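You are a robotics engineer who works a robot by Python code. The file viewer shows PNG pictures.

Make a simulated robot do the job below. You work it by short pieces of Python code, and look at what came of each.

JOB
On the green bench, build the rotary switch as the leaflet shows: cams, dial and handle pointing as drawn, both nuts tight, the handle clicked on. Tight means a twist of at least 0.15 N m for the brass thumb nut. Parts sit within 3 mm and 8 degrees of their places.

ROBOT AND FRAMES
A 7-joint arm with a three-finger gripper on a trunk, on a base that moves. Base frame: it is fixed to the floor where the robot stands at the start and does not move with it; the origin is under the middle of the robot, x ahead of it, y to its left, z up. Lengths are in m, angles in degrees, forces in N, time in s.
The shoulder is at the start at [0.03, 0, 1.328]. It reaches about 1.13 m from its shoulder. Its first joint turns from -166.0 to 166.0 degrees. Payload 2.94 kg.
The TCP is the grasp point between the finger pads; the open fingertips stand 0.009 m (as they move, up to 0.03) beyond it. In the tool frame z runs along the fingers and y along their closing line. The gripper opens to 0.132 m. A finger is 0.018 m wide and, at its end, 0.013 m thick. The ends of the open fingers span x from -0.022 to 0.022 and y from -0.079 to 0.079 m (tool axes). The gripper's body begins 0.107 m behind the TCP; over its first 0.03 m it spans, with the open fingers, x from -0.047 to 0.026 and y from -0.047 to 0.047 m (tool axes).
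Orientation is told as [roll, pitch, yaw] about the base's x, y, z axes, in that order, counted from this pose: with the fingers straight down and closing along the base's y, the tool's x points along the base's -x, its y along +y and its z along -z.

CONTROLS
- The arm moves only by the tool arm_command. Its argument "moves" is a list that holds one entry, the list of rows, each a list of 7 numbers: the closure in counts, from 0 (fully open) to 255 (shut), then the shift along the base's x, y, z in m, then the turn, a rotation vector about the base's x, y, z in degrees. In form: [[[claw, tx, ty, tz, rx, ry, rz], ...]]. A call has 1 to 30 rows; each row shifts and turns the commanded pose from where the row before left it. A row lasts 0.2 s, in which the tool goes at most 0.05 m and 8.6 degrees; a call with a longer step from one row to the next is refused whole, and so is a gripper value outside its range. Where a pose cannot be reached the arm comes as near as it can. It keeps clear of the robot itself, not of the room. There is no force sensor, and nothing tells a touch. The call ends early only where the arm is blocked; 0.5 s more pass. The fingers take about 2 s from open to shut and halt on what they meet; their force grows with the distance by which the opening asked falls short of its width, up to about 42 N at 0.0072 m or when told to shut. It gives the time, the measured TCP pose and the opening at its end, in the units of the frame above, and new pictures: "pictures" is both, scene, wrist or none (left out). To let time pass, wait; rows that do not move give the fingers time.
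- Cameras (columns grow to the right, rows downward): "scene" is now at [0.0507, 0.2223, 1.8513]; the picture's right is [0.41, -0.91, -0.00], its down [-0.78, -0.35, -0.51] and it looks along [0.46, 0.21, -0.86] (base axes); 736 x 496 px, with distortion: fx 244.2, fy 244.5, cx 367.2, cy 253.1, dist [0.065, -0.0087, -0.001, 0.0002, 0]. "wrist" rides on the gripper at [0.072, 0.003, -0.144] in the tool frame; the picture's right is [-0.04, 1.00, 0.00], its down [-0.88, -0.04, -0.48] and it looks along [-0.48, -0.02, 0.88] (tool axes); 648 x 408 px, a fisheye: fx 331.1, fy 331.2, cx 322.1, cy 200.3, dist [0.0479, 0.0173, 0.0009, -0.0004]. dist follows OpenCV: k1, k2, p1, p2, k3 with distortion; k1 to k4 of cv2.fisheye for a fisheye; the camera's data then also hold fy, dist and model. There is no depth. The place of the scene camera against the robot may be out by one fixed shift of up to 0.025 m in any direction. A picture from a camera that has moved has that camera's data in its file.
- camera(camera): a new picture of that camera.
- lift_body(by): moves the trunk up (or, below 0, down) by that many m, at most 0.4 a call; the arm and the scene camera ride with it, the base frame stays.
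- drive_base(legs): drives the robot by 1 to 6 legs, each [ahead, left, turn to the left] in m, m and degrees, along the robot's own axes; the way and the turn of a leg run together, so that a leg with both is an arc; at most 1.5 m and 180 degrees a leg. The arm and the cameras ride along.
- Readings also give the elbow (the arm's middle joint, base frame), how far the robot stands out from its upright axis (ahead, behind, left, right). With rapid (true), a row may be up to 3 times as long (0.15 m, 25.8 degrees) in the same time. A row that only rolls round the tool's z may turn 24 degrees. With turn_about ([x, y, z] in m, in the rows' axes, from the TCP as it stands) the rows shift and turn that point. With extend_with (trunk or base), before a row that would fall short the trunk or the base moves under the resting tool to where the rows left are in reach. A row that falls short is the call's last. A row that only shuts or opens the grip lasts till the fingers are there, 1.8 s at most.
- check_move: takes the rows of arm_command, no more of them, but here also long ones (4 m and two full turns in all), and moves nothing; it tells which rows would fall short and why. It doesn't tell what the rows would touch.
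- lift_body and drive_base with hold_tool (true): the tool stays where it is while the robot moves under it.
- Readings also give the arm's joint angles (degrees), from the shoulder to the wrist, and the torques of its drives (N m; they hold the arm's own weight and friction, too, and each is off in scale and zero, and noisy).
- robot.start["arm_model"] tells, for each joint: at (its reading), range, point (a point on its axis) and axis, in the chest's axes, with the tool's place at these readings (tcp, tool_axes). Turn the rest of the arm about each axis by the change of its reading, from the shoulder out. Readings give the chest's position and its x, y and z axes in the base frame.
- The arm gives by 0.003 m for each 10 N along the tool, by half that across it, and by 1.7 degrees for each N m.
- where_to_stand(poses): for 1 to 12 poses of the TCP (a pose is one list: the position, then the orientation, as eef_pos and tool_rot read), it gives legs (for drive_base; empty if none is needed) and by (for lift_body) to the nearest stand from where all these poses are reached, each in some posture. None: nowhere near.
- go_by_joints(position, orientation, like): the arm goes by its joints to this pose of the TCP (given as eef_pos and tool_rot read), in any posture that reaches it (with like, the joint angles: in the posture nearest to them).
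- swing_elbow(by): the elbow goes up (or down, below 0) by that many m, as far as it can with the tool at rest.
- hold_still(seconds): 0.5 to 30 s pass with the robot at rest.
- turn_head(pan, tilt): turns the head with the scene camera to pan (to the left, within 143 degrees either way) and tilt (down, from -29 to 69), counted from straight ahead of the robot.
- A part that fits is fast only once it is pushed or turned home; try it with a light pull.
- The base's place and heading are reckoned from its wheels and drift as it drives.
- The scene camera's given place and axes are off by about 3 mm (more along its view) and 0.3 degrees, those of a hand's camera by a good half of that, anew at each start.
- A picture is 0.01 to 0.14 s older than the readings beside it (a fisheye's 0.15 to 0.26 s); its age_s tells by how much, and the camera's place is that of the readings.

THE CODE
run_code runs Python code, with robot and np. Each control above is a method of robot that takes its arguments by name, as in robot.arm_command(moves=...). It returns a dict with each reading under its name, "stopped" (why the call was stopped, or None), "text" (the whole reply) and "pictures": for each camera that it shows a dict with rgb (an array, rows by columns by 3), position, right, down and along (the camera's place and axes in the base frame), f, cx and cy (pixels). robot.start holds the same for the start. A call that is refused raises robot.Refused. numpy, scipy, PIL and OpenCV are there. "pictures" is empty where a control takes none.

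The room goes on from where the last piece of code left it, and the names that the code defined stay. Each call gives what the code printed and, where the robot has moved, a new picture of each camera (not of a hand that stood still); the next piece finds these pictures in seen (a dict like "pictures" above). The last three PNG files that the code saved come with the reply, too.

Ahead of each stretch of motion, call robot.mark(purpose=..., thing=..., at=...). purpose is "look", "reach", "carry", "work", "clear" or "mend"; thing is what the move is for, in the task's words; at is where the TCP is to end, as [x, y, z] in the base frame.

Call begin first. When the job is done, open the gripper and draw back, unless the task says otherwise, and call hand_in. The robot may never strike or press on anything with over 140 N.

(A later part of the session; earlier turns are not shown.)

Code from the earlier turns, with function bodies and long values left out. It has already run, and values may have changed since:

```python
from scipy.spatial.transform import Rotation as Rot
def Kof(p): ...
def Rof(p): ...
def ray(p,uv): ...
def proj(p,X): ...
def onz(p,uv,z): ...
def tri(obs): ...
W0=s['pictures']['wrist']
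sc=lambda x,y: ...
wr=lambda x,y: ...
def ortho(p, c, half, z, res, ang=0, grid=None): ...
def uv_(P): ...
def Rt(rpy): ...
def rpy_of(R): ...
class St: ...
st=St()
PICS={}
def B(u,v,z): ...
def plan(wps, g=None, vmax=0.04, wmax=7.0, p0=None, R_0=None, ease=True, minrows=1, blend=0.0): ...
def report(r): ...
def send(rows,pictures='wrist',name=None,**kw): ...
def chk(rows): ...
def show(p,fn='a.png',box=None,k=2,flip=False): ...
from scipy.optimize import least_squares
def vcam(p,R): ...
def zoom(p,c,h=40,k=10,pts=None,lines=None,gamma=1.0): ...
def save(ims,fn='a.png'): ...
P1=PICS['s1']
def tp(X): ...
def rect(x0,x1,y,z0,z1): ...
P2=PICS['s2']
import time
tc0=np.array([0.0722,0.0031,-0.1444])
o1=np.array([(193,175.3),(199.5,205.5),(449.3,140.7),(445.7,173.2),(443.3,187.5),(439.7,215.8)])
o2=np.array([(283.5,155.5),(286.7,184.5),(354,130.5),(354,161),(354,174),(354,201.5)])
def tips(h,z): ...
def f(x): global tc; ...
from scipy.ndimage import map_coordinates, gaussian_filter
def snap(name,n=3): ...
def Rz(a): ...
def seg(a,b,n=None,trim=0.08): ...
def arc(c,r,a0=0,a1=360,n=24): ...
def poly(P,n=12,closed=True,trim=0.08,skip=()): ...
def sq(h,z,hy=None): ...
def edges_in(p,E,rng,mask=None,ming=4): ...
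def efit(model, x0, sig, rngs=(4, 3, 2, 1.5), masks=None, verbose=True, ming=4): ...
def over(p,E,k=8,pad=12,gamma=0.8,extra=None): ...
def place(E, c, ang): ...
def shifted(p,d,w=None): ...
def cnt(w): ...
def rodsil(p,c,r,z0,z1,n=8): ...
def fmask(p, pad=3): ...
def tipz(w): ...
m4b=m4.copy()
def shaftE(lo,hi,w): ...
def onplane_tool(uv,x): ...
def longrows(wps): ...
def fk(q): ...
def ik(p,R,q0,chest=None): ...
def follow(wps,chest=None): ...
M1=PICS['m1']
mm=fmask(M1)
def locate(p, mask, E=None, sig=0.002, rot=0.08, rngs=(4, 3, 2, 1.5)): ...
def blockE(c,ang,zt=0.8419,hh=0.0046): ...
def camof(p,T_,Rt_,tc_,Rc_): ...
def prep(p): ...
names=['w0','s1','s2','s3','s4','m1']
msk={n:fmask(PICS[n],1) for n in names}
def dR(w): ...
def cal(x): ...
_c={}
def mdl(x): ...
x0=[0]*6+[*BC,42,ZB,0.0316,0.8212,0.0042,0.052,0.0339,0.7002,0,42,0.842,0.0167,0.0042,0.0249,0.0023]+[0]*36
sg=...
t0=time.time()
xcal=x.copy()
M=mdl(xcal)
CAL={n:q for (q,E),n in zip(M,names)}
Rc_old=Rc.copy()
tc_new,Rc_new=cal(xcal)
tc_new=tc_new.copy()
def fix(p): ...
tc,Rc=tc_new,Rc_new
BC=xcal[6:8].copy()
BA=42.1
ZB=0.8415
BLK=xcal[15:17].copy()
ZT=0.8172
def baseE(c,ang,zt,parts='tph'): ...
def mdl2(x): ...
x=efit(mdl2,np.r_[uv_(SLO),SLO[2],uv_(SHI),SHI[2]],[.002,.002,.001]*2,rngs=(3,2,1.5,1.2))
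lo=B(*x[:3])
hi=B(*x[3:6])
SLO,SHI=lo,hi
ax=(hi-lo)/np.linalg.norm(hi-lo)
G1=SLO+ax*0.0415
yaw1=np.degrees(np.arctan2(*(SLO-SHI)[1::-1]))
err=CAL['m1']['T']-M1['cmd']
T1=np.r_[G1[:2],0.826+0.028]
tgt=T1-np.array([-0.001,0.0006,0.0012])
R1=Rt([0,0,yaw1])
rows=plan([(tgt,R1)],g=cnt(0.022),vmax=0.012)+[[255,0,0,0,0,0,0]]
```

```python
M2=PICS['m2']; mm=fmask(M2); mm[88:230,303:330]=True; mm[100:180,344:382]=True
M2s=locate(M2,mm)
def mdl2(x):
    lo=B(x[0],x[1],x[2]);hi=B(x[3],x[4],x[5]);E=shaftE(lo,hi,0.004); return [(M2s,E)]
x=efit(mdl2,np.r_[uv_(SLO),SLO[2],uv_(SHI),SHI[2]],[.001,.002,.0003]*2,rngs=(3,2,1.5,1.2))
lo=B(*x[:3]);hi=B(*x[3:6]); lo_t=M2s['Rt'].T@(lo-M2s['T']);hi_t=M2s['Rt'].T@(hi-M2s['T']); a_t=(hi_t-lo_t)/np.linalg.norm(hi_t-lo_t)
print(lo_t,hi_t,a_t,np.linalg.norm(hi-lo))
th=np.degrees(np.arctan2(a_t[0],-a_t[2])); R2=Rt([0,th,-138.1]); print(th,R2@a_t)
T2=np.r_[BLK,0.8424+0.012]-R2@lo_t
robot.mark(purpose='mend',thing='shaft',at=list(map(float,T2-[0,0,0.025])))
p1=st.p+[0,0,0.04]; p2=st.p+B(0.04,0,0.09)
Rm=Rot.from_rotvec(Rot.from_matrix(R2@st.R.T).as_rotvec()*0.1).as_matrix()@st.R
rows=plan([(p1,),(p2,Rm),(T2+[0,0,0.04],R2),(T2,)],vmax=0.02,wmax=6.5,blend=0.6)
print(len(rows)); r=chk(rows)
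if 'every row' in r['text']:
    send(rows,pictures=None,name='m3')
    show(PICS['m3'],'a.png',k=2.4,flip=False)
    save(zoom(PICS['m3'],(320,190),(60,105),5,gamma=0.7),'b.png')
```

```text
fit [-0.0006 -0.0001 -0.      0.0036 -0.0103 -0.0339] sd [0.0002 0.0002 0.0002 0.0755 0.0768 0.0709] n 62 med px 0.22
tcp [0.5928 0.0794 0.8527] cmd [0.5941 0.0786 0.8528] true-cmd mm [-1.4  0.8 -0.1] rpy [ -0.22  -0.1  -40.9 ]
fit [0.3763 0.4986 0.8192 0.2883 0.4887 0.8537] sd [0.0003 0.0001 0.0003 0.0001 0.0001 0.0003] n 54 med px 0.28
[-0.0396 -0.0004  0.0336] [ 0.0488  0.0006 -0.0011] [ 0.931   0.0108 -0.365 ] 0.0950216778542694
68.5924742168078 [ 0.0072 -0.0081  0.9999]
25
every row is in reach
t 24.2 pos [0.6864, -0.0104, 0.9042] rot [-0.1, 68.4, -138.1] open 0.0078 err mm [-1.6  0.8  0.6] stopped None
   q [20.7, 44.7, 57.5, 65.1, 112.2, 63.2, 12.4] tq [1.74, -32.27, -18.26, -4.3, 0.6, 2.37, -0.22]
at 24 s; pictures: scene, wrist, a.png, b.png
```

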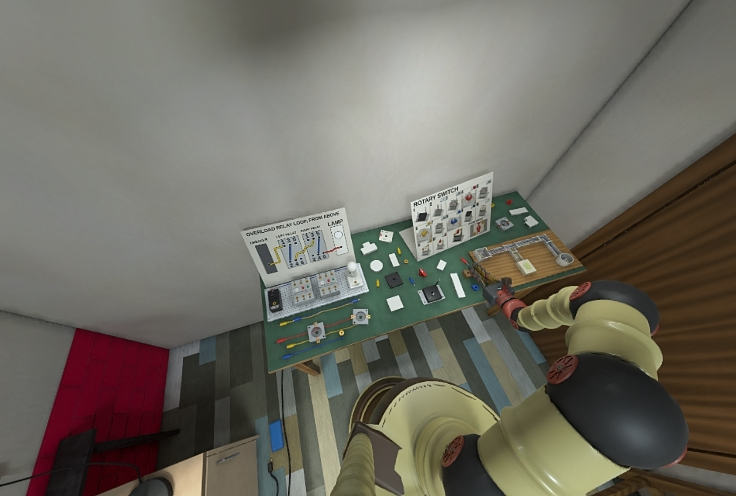

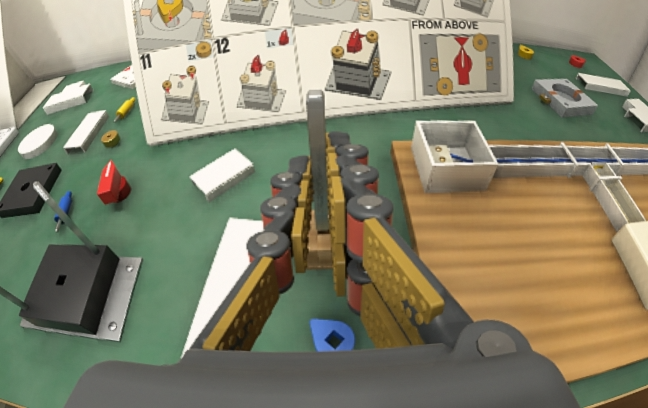

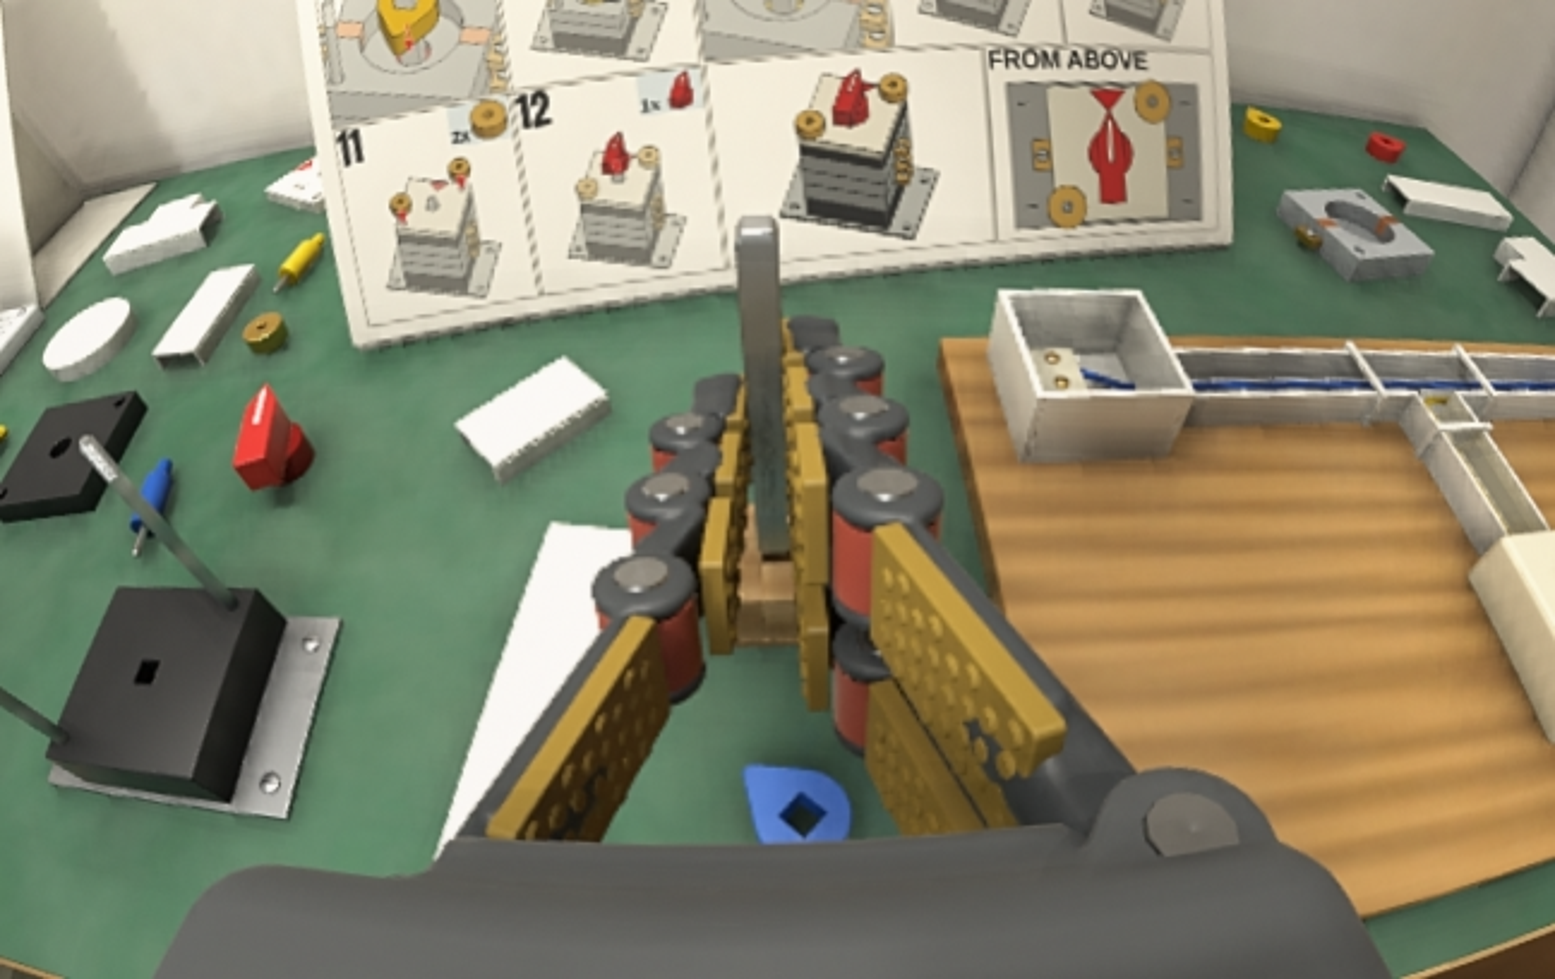

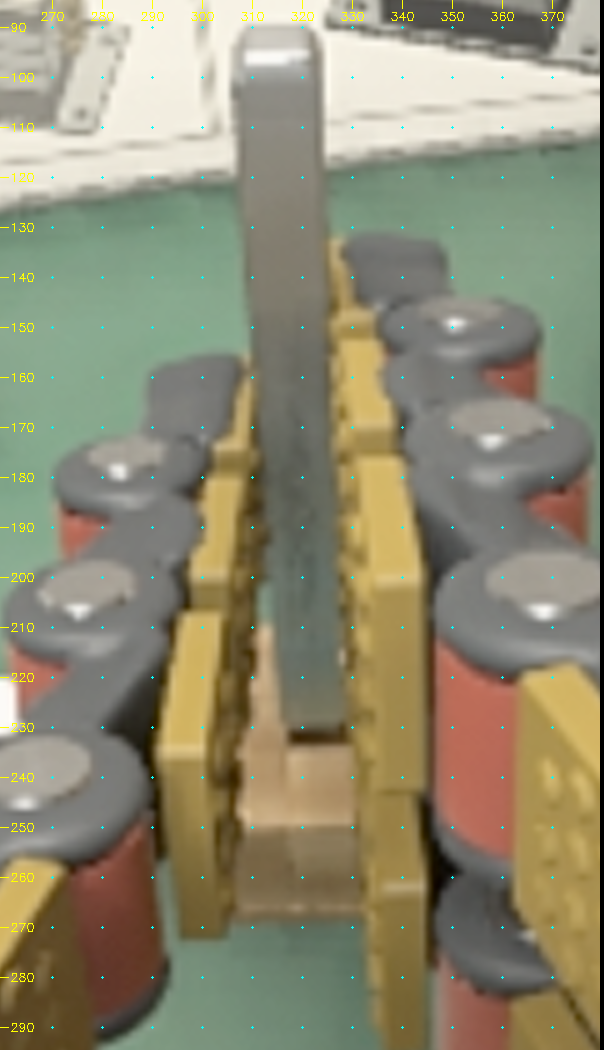

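```python
M3=PICS['m3']; mm=fmask(M3); mm[205:275,310:328]=False; mm[88:231,303:330]=True
def blkE(): 
    h=0.0165;zt=0.8424
    return place(np.concatenate([seg([-.006,-h,zt],[.003,-h,zt],8),seg([-.006,-h,ZT],[.003,-h,ZT],8),seg([-.0035,-.0043,zt],[.0035,-.0043,zt],6)]),[*BLK,0],41.9)
rods=place([[.0249,.0249,0],[-.0249,-.0249,0]],[*BC,0],BA)
Eb=baseE(BC,BA,ZB)
E=np.concatenate([Eb[:68],Eb[68+6:68+28],blkE()]+[rodsil(M3,r,.0023,ZB+.005,0.914) for r in rods])
M3s=locate(M3,mm,E,rngs=(4,3,2,1.5))
save([over(M3s,np.concatenate([Eb]+[rodsil(M3,r,.0023,ZB+.005,0.914) for r in rods]),5),zoom(M3s,(320,240),(25,40),10,lines=[proj(M3s,place(sq(.0043,.8424)+[[-.0043,-.0043,.8424]],[*BLK,0],41.9)),proj(M3s,place(sq(.0165,.8424)+[[-.0165,-.0165,.8424]],[*BLK,0],41.9))])],'a.png')
foot=M3s['T']+M3s['Rt']@lo_t; print(foot,uv_(foot)-uv_(BLK),M3s['Rt']@a_t)
```

```text
fit [ 0.002   0.0008 -0.001  -0.0303 -0.0515  0.0374] sd [0.0003 0.0004 0.0004 0.0701 0.0703 0.0577] n 71 med px 0.13
tcp [ 0.6891 -0.0095  0.9032] cmd [ 0.688  -0.0112  0.9036] true-cmd mm [ 1.1  1.7 -0.4] rpy [   0.11   68.45 -137.87]
[0.7012 0.002  0.854 ] [-0.0005  0.0018] [ 0.0086 -0.0058  0.9999]
at 24 s; pictures: a.png
```

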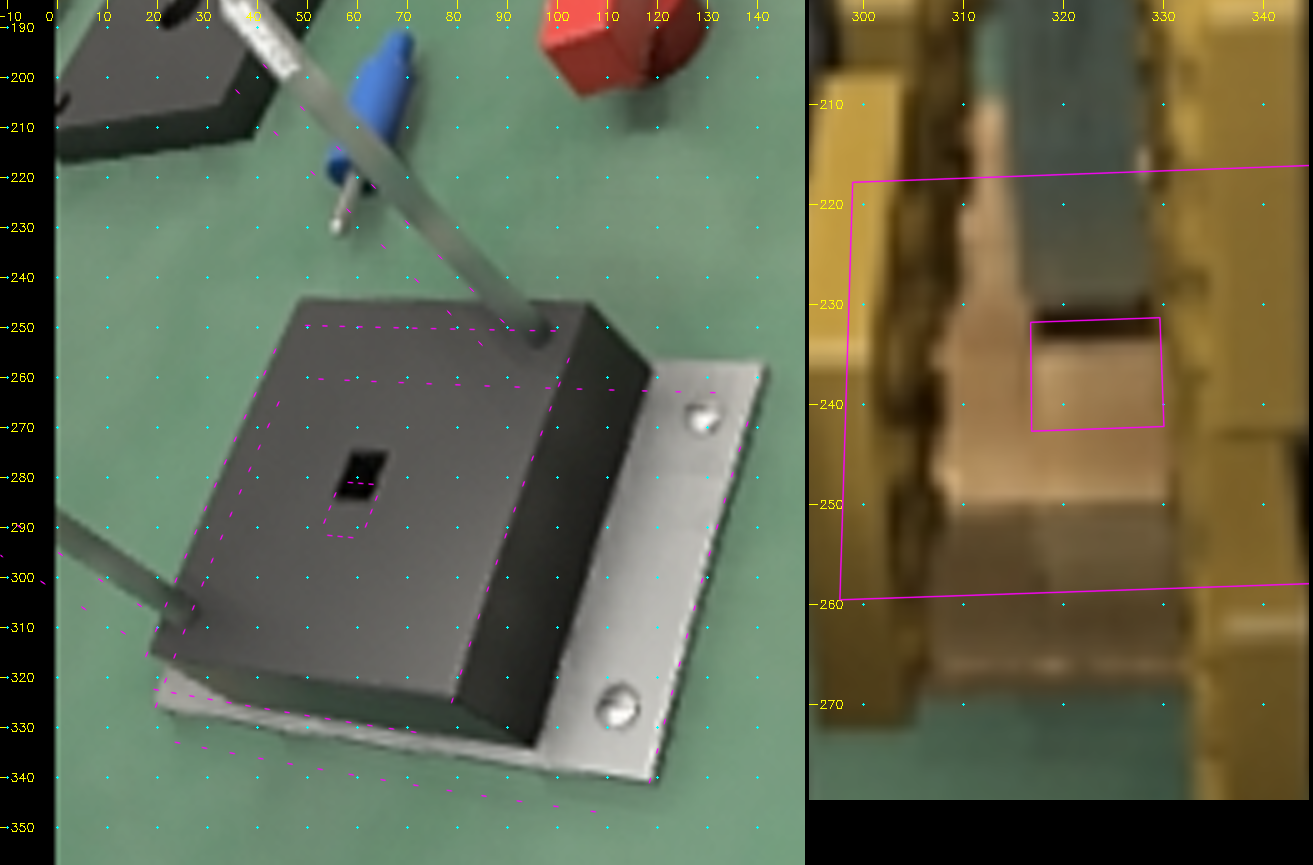

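```python
h=0.0317;zp=ZB-0.0214
X=np.r_[place([[-h,h,ZB],[h,h,ZB],[h,-h,ZB],[-h,-h,ZB],[0,0,ZB],[.0516,.0339,zp],[.0516,-.0339,zp]],[*BC,0],BA),place([[-.0043,-.0043,.8424]],[*BLK,0],41.9)]
U=np.array([(48.8,244.3),(105.8,245),(79,324.3),(18.3,315.3),(60.7,279.8),(142,256.7),(119.2,341.5),(317,233.8)])
def moved(p,x):  # shift and turn about the TCP
    return camof(p,p['T']+x[:3],dR(x[3:6])@p['Rt'],tc,Rc)
sig=np.array([.005]*3+[1.5]*3)
o=least_squares(lambda z:np.r_[(proj(moved(M3,z*sig),X)-U).ravel()/0.5,z],np.zeros(6)); print(o.x*sig,o.fun.round(1))
Q=moved(M3,o.x*sig)
def locate(p,mask,E=None,sig=0.002,rot=0.15,rngs=(4,3,2,1.5),sz=None):
    E=baseE(BC,BA,ZB) if E is None else E
    x=efit(lambda x:[(moved(p,x),E)],[0]*6,[sig,sig,sz or sig,rot,rot,rot],masks=[mask],rngs=rngs)
    q=moved(p,x)
    print('tcp',q['T'],'cmd',p['cmd'],'true-cmd mm',((q['T']-p['cmd'])*1000).round(1),'rpy',rpy_of(q['Rt']).round(2))
    return q
E=np.concatenate([Eb[:68],Eb[68:68+28],Eb[68+28:68+33],blkE(),place(seg([-.0075,.0165,.8424],[-.006,.0165,.8424],2),[*BLK,0],41.9)]+[rodsil(Q,r,.0023,ZB+.005,0.914) for r in rods])
M3s=locate(Q,mm,E,sig=.005,rot=1.5,rngs=(2.5,2,1.5))
save([over(M3s,np.concatenate([Eb]+[rodsil(M3,r,.0023,ZB+.005,0.914) for r in rods]),5),zoom(M3s,(320,240),(25,40),10,lines=[proj(M3s,place(sq(.0043,.8424)+[[-.0043,-.0043,.8424]],[*BLK,0],41.9)),proj(M3s,place(sq(.0165,.8424)+[[-.0165,-.0165,.8424]],[*BLK,0],41.9)),proj(M3s,place(sq(.0165,ZT)[:2],[*BLK,0],41.9))])],'a.png')
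foot=M3s['T']+M3s['Rt']@lo_t; print(foot,uv_(foot)-uv_(BLK),M3s['Rt']@a_t)
```

```text
[-0.0013 -0.0025 -0.0036  0.2351  0.5852  0.0241] [-0.6 -0.1  1.2 -1.  -0.   0.3  0.1  0.7  0.7  1.  -0.7  0.3 -1.1 -1.4  0.3  0.3 -0.3 -0.5 -0.7  0.2  0.4  0. ]
fit [-0.0018 -0.0016  0.0025 -0.0743 -0.8101 -0.4102] sd [0.0003 0.0004 0.0007 0.1617 0.122  0.1134] n 138 med px 0.12
tcp [ 0.6838 -0.0144  0.9031] cmd [ 0.688  -0.0112  0.9036] true-cmd mm [-4.1 -3.2 -0.5] rpy [   0.04   68.71 -138.36]
[ 0.6962 -0.0029  0.854 ] [-0.0002 -0.0051] [ 0.0055 -0.0093  0.9999]
at 24 s; pictures: a.png
```

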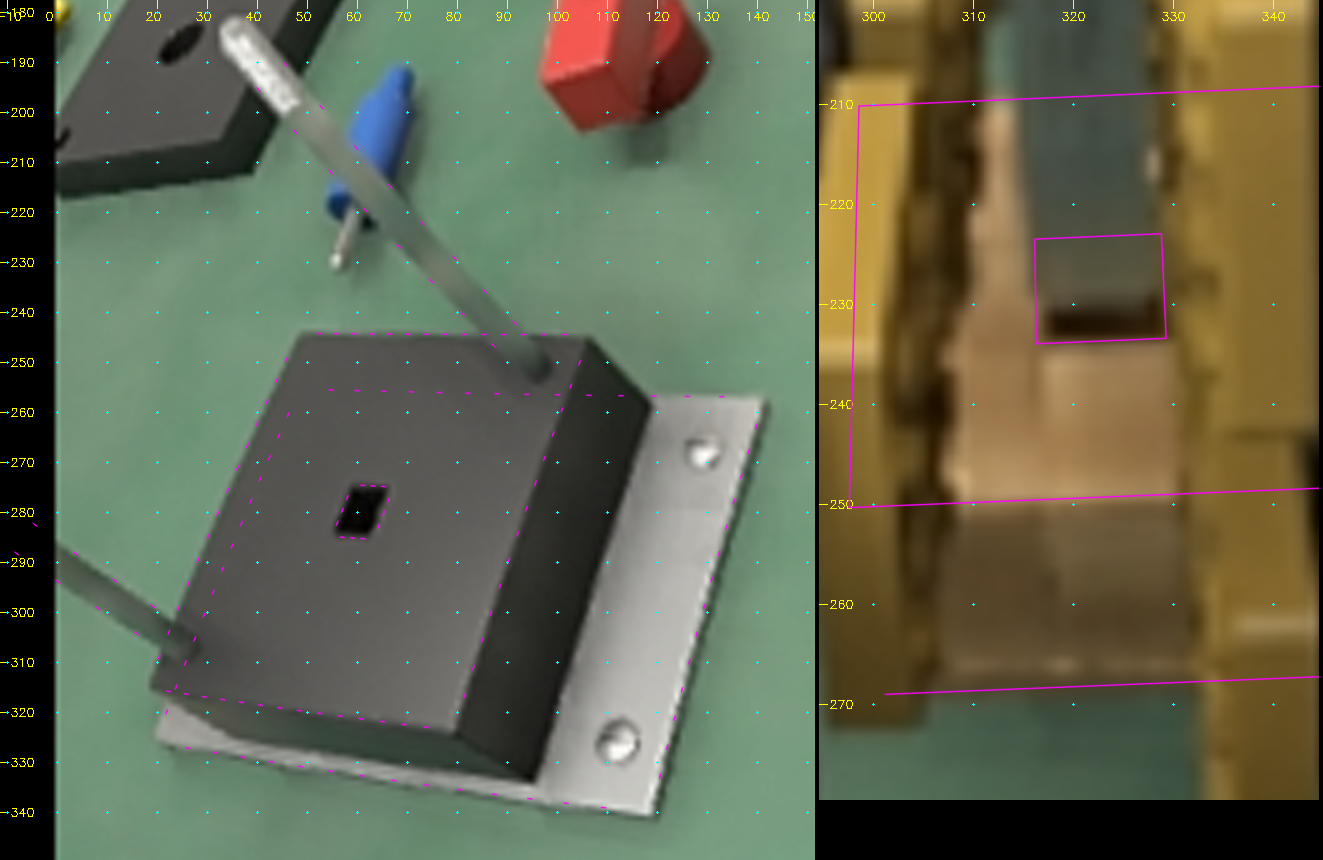

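```python
def correct(Q,pt_t,goal,Rgoal):
    # command that takes the tool point pt_t to goal with the tool at Rgoal, given the seen pose Q
    Tg=np.array(goal)-Rgoal@pt_t
    return Q['cmd']+(Tg-Q['T']), (Rgoal@Q['Rt'].T)@Q['cmdR']
def upright(Rt_,a_t):
    a=Rt_@a_t; w=np.cross(a,[0,0,1.]); return Rot.from_rotvec(w).as_matrix()@Rt_
Rg=upright(M3s['Rt'],a_t); y=Rg[:,1]; Rg=Rz(-48.1-np.degrees(np.arctan2(y[1],y[0])))@Rg; print(rpy_of(Rg))
p_,R_=correct(M3s,lo_t,np.r_[BLK,0.8424+0.003],Rg)
send(plan([(p_,R_)],vmax=0.004),pictures=None,name='m4')
M4=PICS['m4']
def carry(Qold,pold,pnew):
    # start guess for a new picture from the correction of the last one
    d=Qold['T']-pold['T']; w=Rot.from_matrix(Qold['Rt']@pold['Rt'].T).as_rotvec(degrees=True); return moved(pnew,np.r_[d,w])
M4s=locate(carry(M3s,M3,M4),mm,E,sig=.003,rot=.2,rngs=(4,3,2,1.5))
def closed(P): P=np.array(P); return np.r_[P,P[:1]]
save([over(M4s,np.concatenate([Eb]+[rodsil(M3,r,.0023,ZB+.005,0.914) for r in rods]),5),zoom(M4s,(320,235),(25,40),10,lines=[proj(M4s,place(closed(sq(.0043,.8424)),[*BLK,0],41.9)),proj(M4s,place(closed(sq(.0165,.8424)),[*BLK,0],41.9)),proj(M4s,place(sq(.0165,ZT)[:2],[*BLK,0],41.9))])],'a.png')
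foot=M4s['T']+M4s['Rt']@lo_t; print(foot,uv_(foot)-uv_(BLK),M4s['Rt']@a_t)
```

```text
[   1.702    68.5839 -136.5155]
t 25.3 pos [0.6894, -0.0071, 0.8956] rot [1.1, 68.3, -137.1] open 0.0078 err mm [-2.3  0.5  0.6] stopped None
   q [20.3, 45.7, 57.4, 64.3, 112.8, 63.0, 11.9] tq [1.56, -32.15, -18.39, -4.78, 0.58, 2.5, -0.23]
fit [0.0004 0.0011 0.0025 0.0246 0.0103 0.2317] sd [0.0002 0.0004 0.0005 0.1164 0.1    0.0776] n 131 med px 0.12
tcp [ 0.6867 -0.0104  0.8975] cmd [ 0.6917 -0.0076  0.895 ] true-cmd mm [-5.  -2.9  2.5] rpy [   1.21   68.54 -137.09]
[0.6992 0.0008 0.8483] [-0.001  -0.0004] [ 0.0027 -0.0017  1.    ]
at 25 s; pictures: scene, wrist, a.png
```

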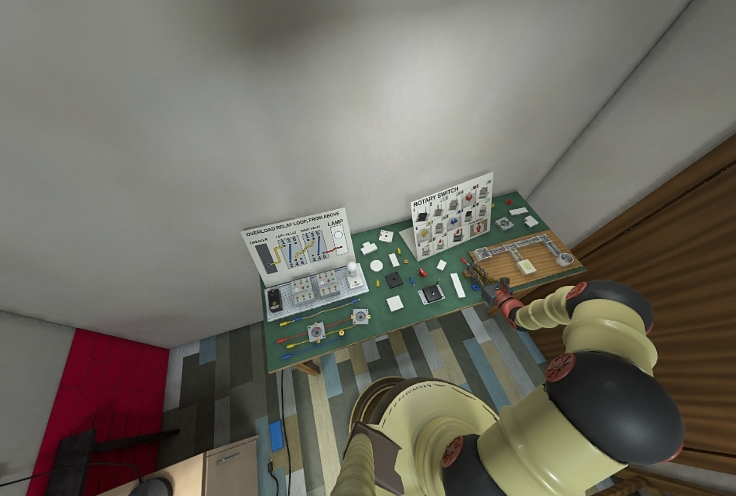

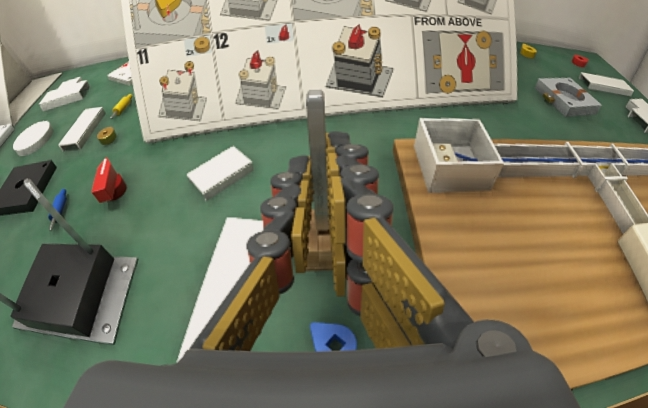

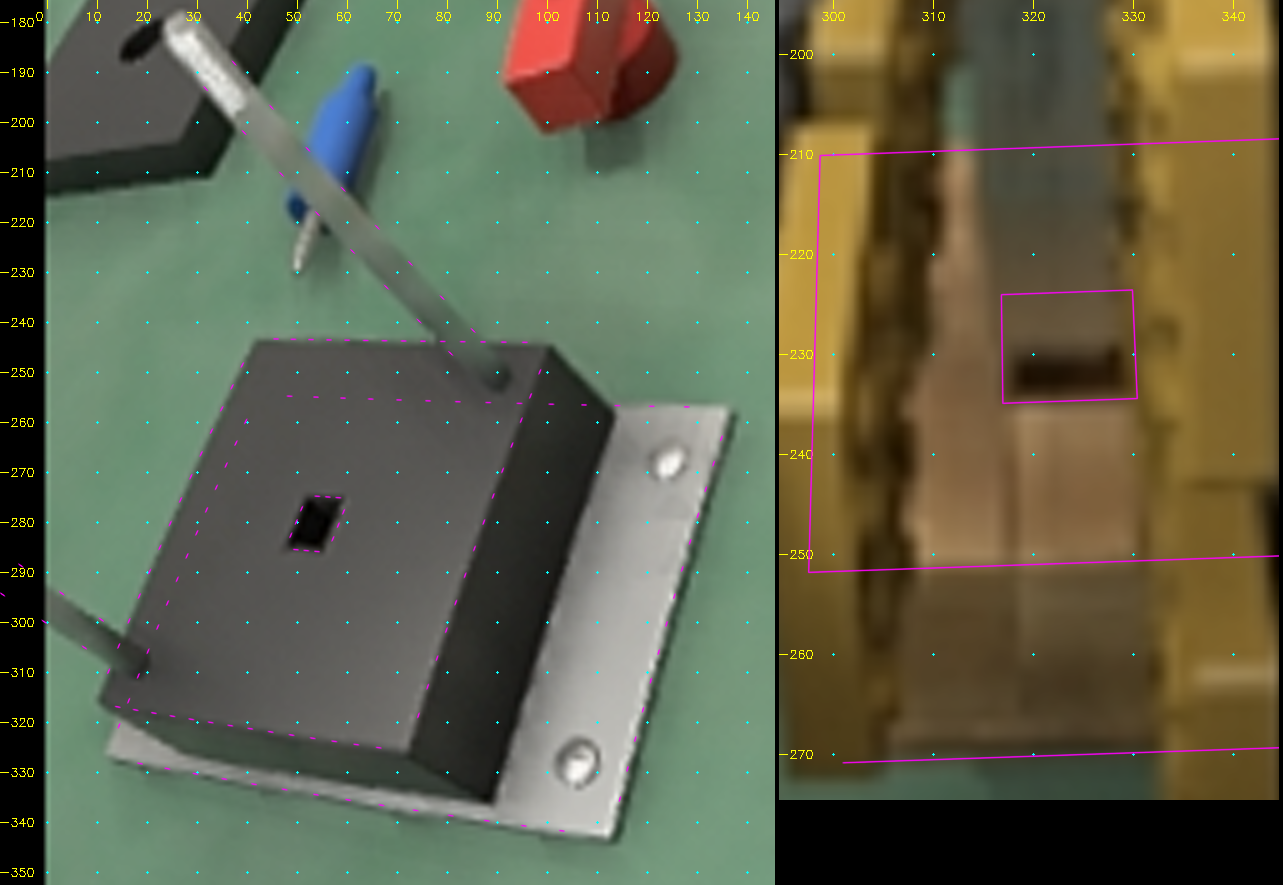

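```python
p1=st.p+B(0.0013,0.0004,-0.003); p2=p1+[0,0,-0.008]
send(plan([(p1,),(p2,)],vmax=0.003),pictures=None,name='m5')
M5=PICS['m5']
M5s=locate(carry(M4s,M4,M5),mm,E,sig=.003,rot=.2,rngs=(4,3,2,1.5))
def blkview(Q): return zoom(Q,(320,228),(25,40),10,lines=[proj(Q,place(closed(sq(.0043,.8424)),[*BLK,0],41.9)),proj(Q,place(closed(sq(.0165,.8424)),[*BLK,0],41.9)),proj(Q,place(sq(.0165,ZT)[:2],[*BLK,0],41.9))])
save([blkview(M5s),zoom(M5,(316,105),(20,25),10),zoom(M4,(316,105),(20,25),10)],'a.png')
foot=M5s['T']+M5s['Rt']@lo_t; print(foot,uv_(foot)-uv_(BLK),M5s['Rt']@a_t)
```

```text
t 26.7 pos [0.6903, -0.0091, 0.8852] rot [1.0, 68.2, -137.1] open 0.0078 err mm [-2.6 -0.8  1.2] stopped None
   q [20.3, 47.6, 57.0, 62.9, 112.7, 62.9, 11.9] tq [1.18, -32.63, -18.97, -4.83, 0.54, 2.44, -0.18]
fit [ 0.0001  0.0009 -0.0003 -0.0553  0.0111 -0.0345] sd [0.0002 0.0004 0.0005 0.1143 0.1001 0.0811] n 124 med px 0.12
tcp [ 0.6882 -0.0108  0.8865] cmd [ 0.6929 -0.0083  0.884 ] true-cmd mm [-4.6 -2.6  2.4] rpy [   0.95   68.38 -137.27]
[0.7005 0.0004 0.8372] [0.0002 0.0003] [ 0.0059 -0.0011  1.    ]
at 27 s; pictures: scene, wrist, a.png
```

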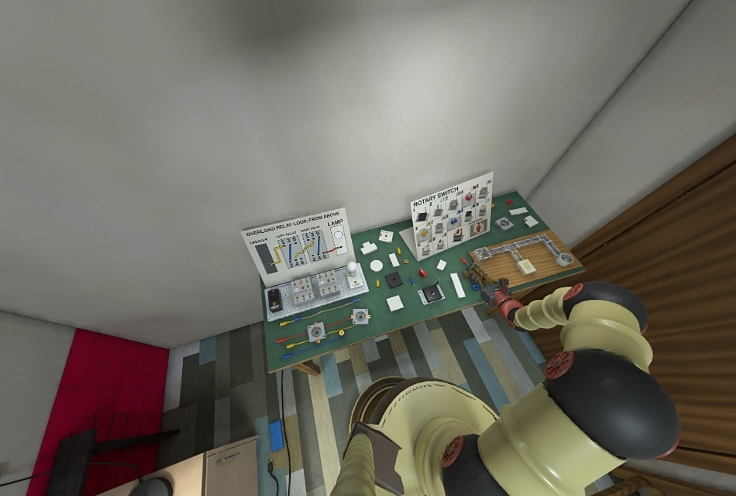

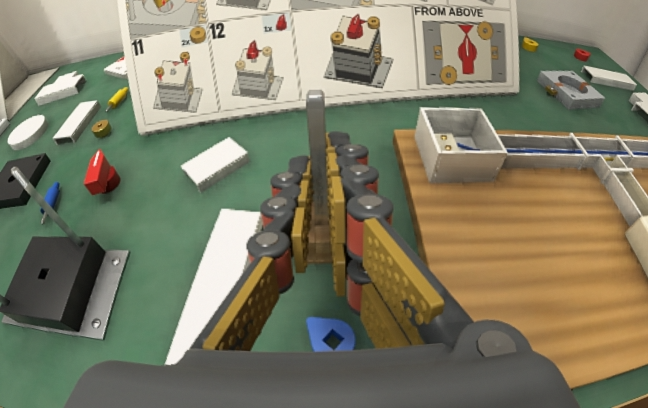

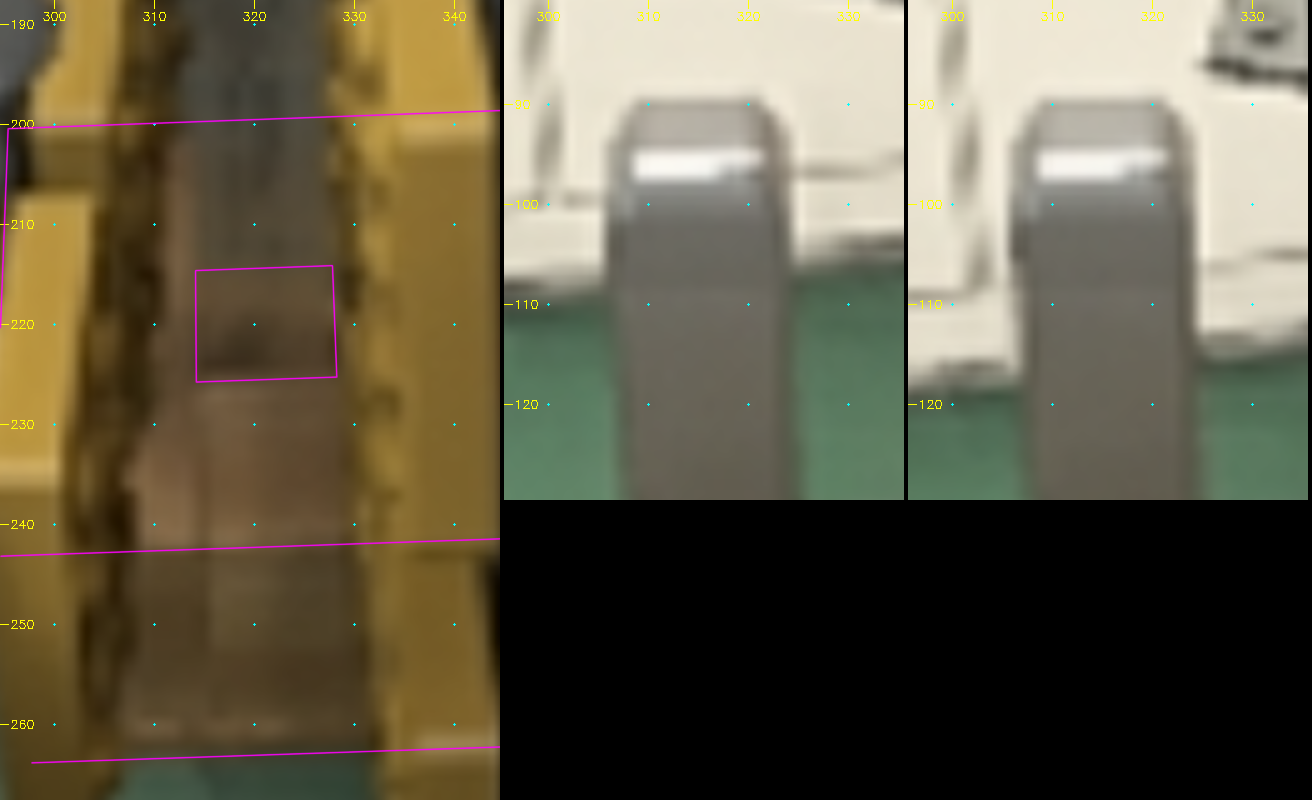

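```python
send(plan([(st.p+[0,0,-0.010],)],vmax=0.004)+[[cnt(0.022),0,0,0,0,0,0]],pictures=None,name='m6')
M6=PICS['m6']; M6s=locate(carry(M5s,M5,M6),fmask(M6),E,sig=.003,rot=.2)
g3=np.array([0,0,0.016]); R3=Rt([0,38,-138.1])
T3=np.r_[BLK,0.901]-R3@g3
off=(M6s['T']-M6['cmd'])*0.6
print(T3,off)
robot.mark(purpose='mend',thing='shaft',at=list(map(float,T3)))
send(plan([(T3-off,R3)],vmax=0.015,wmax=6),pictures=None,name='m7')
show(PICS['m7'],'a.png',k=2.4)
```

```text
t 28.4 pos [0.6915, -0.0085, 0.8765] rot [1.1, 68.2, -137.0] open 0.0215 err mm [-1.4 -0.2  2.5] stopped None
   q [20.3, 49.1, 56.7, 61.7, 112.8, 63.0, 11.7] tq [1.18, -30.2, -16.46, -3.86, 0.49, 1.58, -0.22]
fit [-0.0003  0.     -0.0023  0.0513  0.047   0.0122] sd [0.0002 0.0004 0.0004 0.1058 0.0935 0.0778] n 126 med px 0.13
tcp [ 0.6888 -0.0106  0.8759] cmd [ 0.6929 -0.0083  0.874 ] true-cmd mm [-4.1 -2.4  1.9] rpy [   0.92   68.46 -137.28]
[ 0.6928 -0.0062  0.9136] [-0.0024 -0.0014  0.0011]
t 30.5 pos [0.6928, -0.0046, 0.914] rot [0.3, 37.9, -138.1] open 0.0215 err mm [-2.5  0.2  1.5] stopped None
   q [12.0, 35.9, 46.0, 77.0, 97.2, 29.9, 34.6] tq [2.36, -32.04, -20.49, -5.79, 0.54, 1.39, -0.23]
at 30 s; pictures: scene, wrist, a.png
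```

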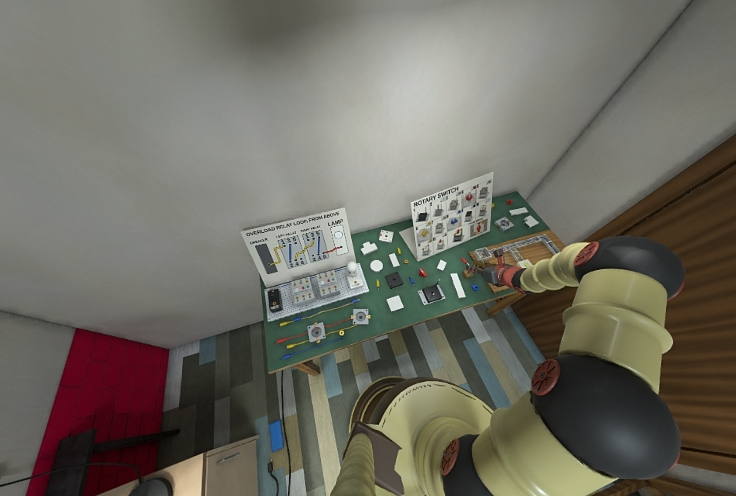

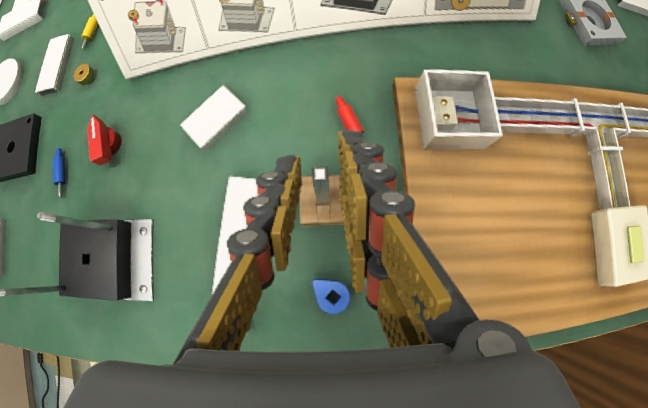

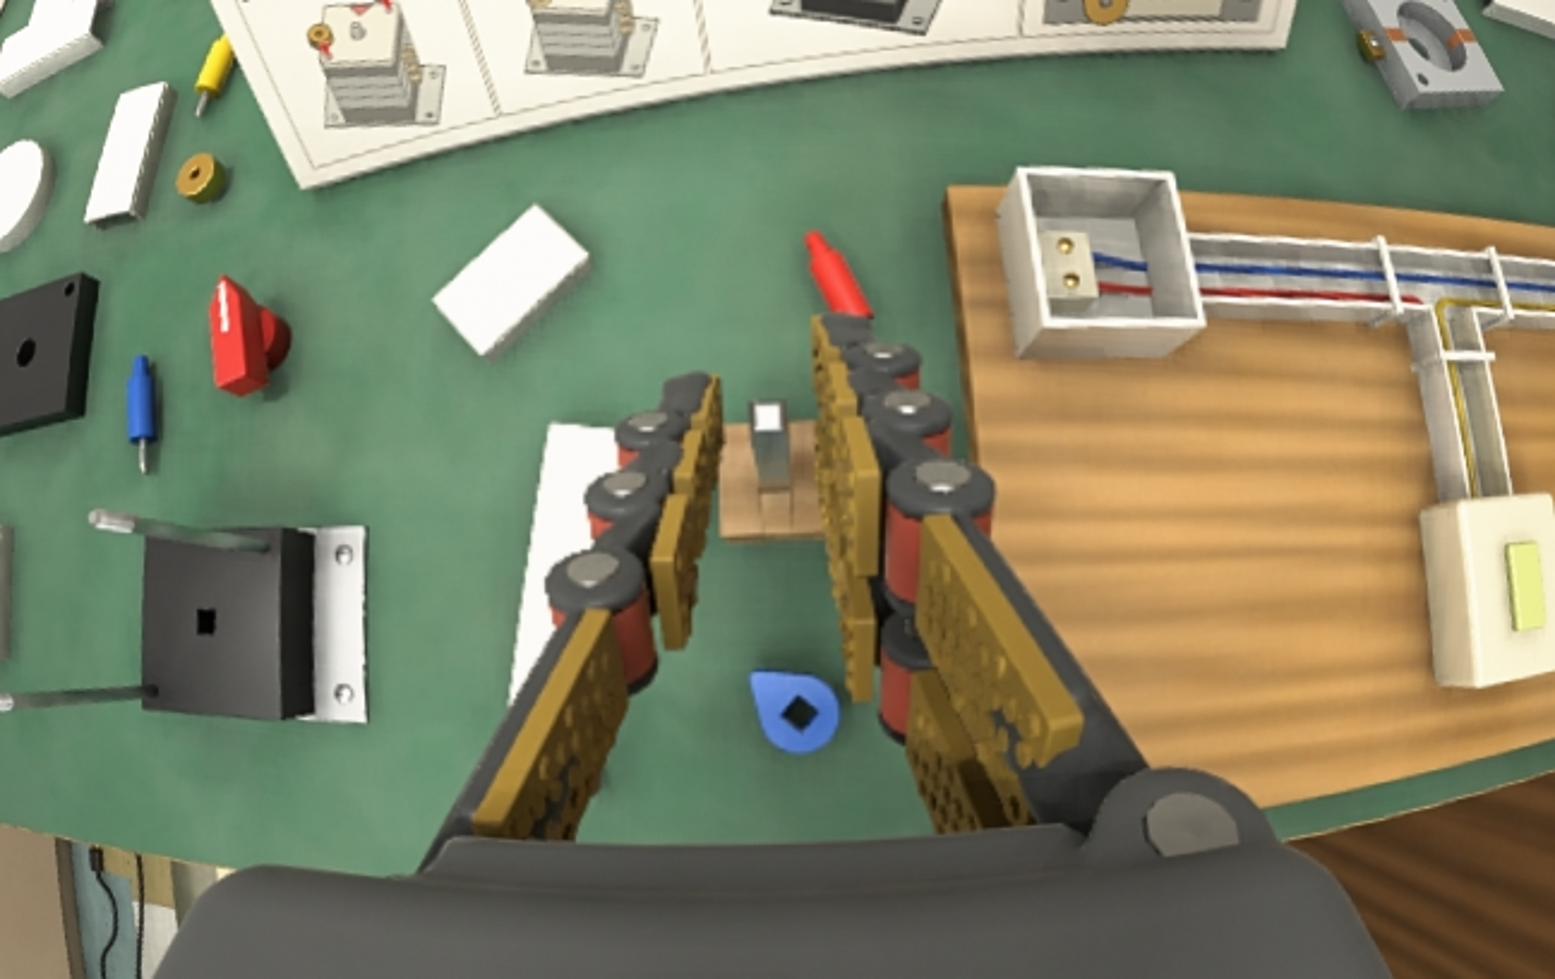

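```python
M7=PICS['m7']
def E7(Q): return np.concatenate([Eb[:68],Eb[68+7:68+35],place(np.concatenate([seg([-.012,-.0165,.8424],[.012,-.0165,.8424],10),seg([-.014,.0165,.8424],[-.008,.0165,.8424],4),seg([.007,.0165,.8424],[.011,.0165,.8424],3)]),[*BLK,0],41.9)]+[rodsil(Q,r,.0023,ZB+.005,0.914) for r in rods])
g=moved(M7,np.r_[-0.001,-0.002,0,0,0,0])
M7s=locate(g,None,E7(g),sig=.003,rot=.3,rngs=(5,3,2,1.5))
save([over(M7s,E7(M7s)[:96],5),zoom(M7s,(320,195),(25,35),10,lines=[proj(M7s,place(closed(sq(.004,.9135)),[*BLK,0],41.9)),proj(M7s,place(closed(sq(.0029,.916)),[*BLK,0],41.9)),proj(M7s,place(closed(sq(.0165,.8424)),[*BLK,0],41.9))])],'a.png')
gc=M7s['T']+M7s['Rt']@g3; print(gc,uv_(gc)-uv_(BLK))
```

```text
fit [ 0.0002  0.0005 -0.0025  0.2965  0.0224 -0.1015] sd [0.0002 0.0003 0.0007 0.1396 0.1306 0.051 ] n 138 med px 0.18
tcp [ 0.6926 -0.0054  0.9118] cmd [ 0.6953 -0.0048  0.9125] true-cmd mm [-2.7 -0.6 -0.7] rpy [  -0.1    38.16 -138.38]
[0.7    0.0011 0.8992] [-0.0007  0.0004]
at 30 s; pictures: a.png
```

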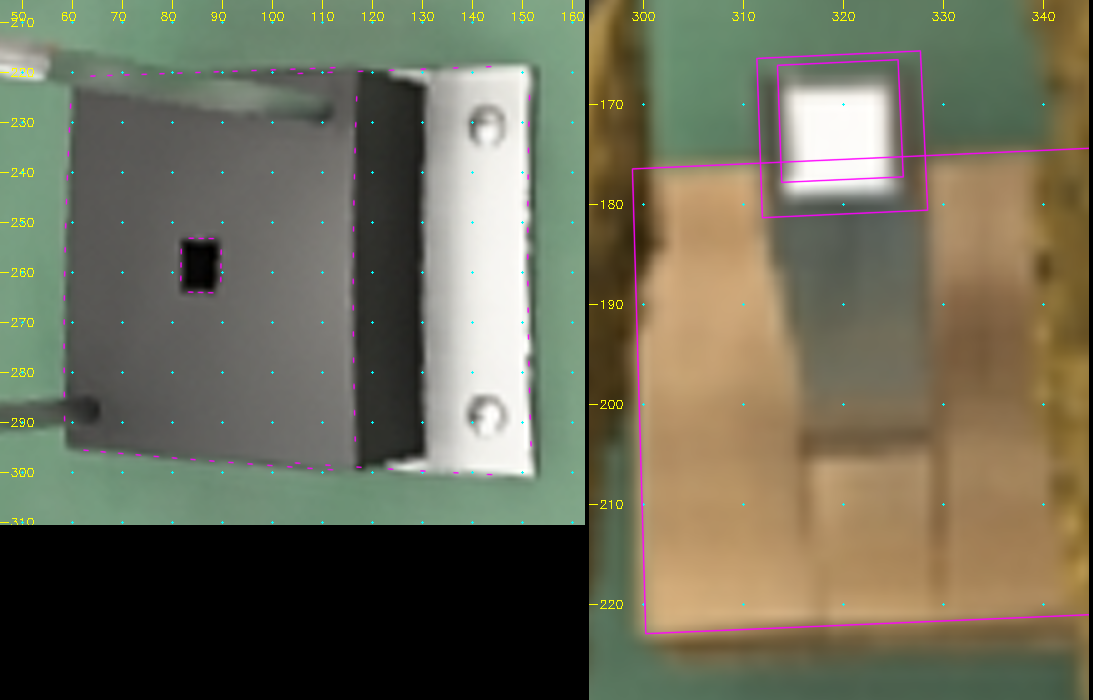

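```python
send(plan([(st.p+B(0.0006,-0.0005,0.001),)],vmax=0.004)+[[255,0,0,0,0,0,0]],pictures=None,name='m8')
M8=PICS['m8']; g=carry(M7s,M7,M8); M8s=locate(g,fmask(M8),E7(g),sig=.002,rot=.15)
if 0.006<st.r['opening']<0.0095:
    d=np.r_[BC-BLK,0]
    robot.mark(purpose='carry',thing='shaft',at=list(map(float,st.p+d+[0,0,0.004])))
    p0=st.p.copy()
    rows=plan([(p0+[0,0,0.045],)],vmax=0.015)+plan([(p0+d+[0,0,0.045],),(p0+d+[0,0,0.028],)],p0=p0+[0,0,0.045],vmax=0.03,blend=0.3)
    send(rows,pictures=None,name='m9')
    show(PICS['m9'],'a.png',k=2.4)
    save([zoom(M8,(320,190),(25,35),10),zoom(PICS['m9'],(320,190),(25,35),10,gamma=0.7)],'b.png')
```

```text
t 31.7 pos [0.6928, -0.0051, 0.9143] rot [0.2, 37.9, -138.1] open 0.008 err mm [-2.5  0.5  0.8] stopped None
   q [12.1, 36.0, 45.8, 77.1, 96.9, 29.9, 34.8] tq [1.94, -32.08, -21.04, -5.97, 0.54, 1.36, -0.18]
fit [-0.0001  0.0006  0.0003  0.0098  0.0557  0.041 ] sd [0.0002 0.0003 0.0007 0.1117 0.1105 0.066 ] n 123 med px 0.17
tcp [ 0.6924 -0.0053  0.9124] cmd [ 0.6953 -0.0056  0.9135] true-cmd mm [-3.   0.3 -1.1] rpy [  -0.21   38.03 -138.4 ]
t 35.7 pos [0.532, 0.1118, 0.9423] rot [-0.1, 37.8, -138.1] open 0.008 err mm [-2.9 -0.4  0.8] stopped None
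   q [0.0, 8.6, 69.6, 91.3, 126.4, 31.1, 13.8] tq [1.99, -22.27, -18.68, -3.75, 0.33, 1.64, -0.22]
at 36 s; pictures: scene, wrist, a.png, b.png
```

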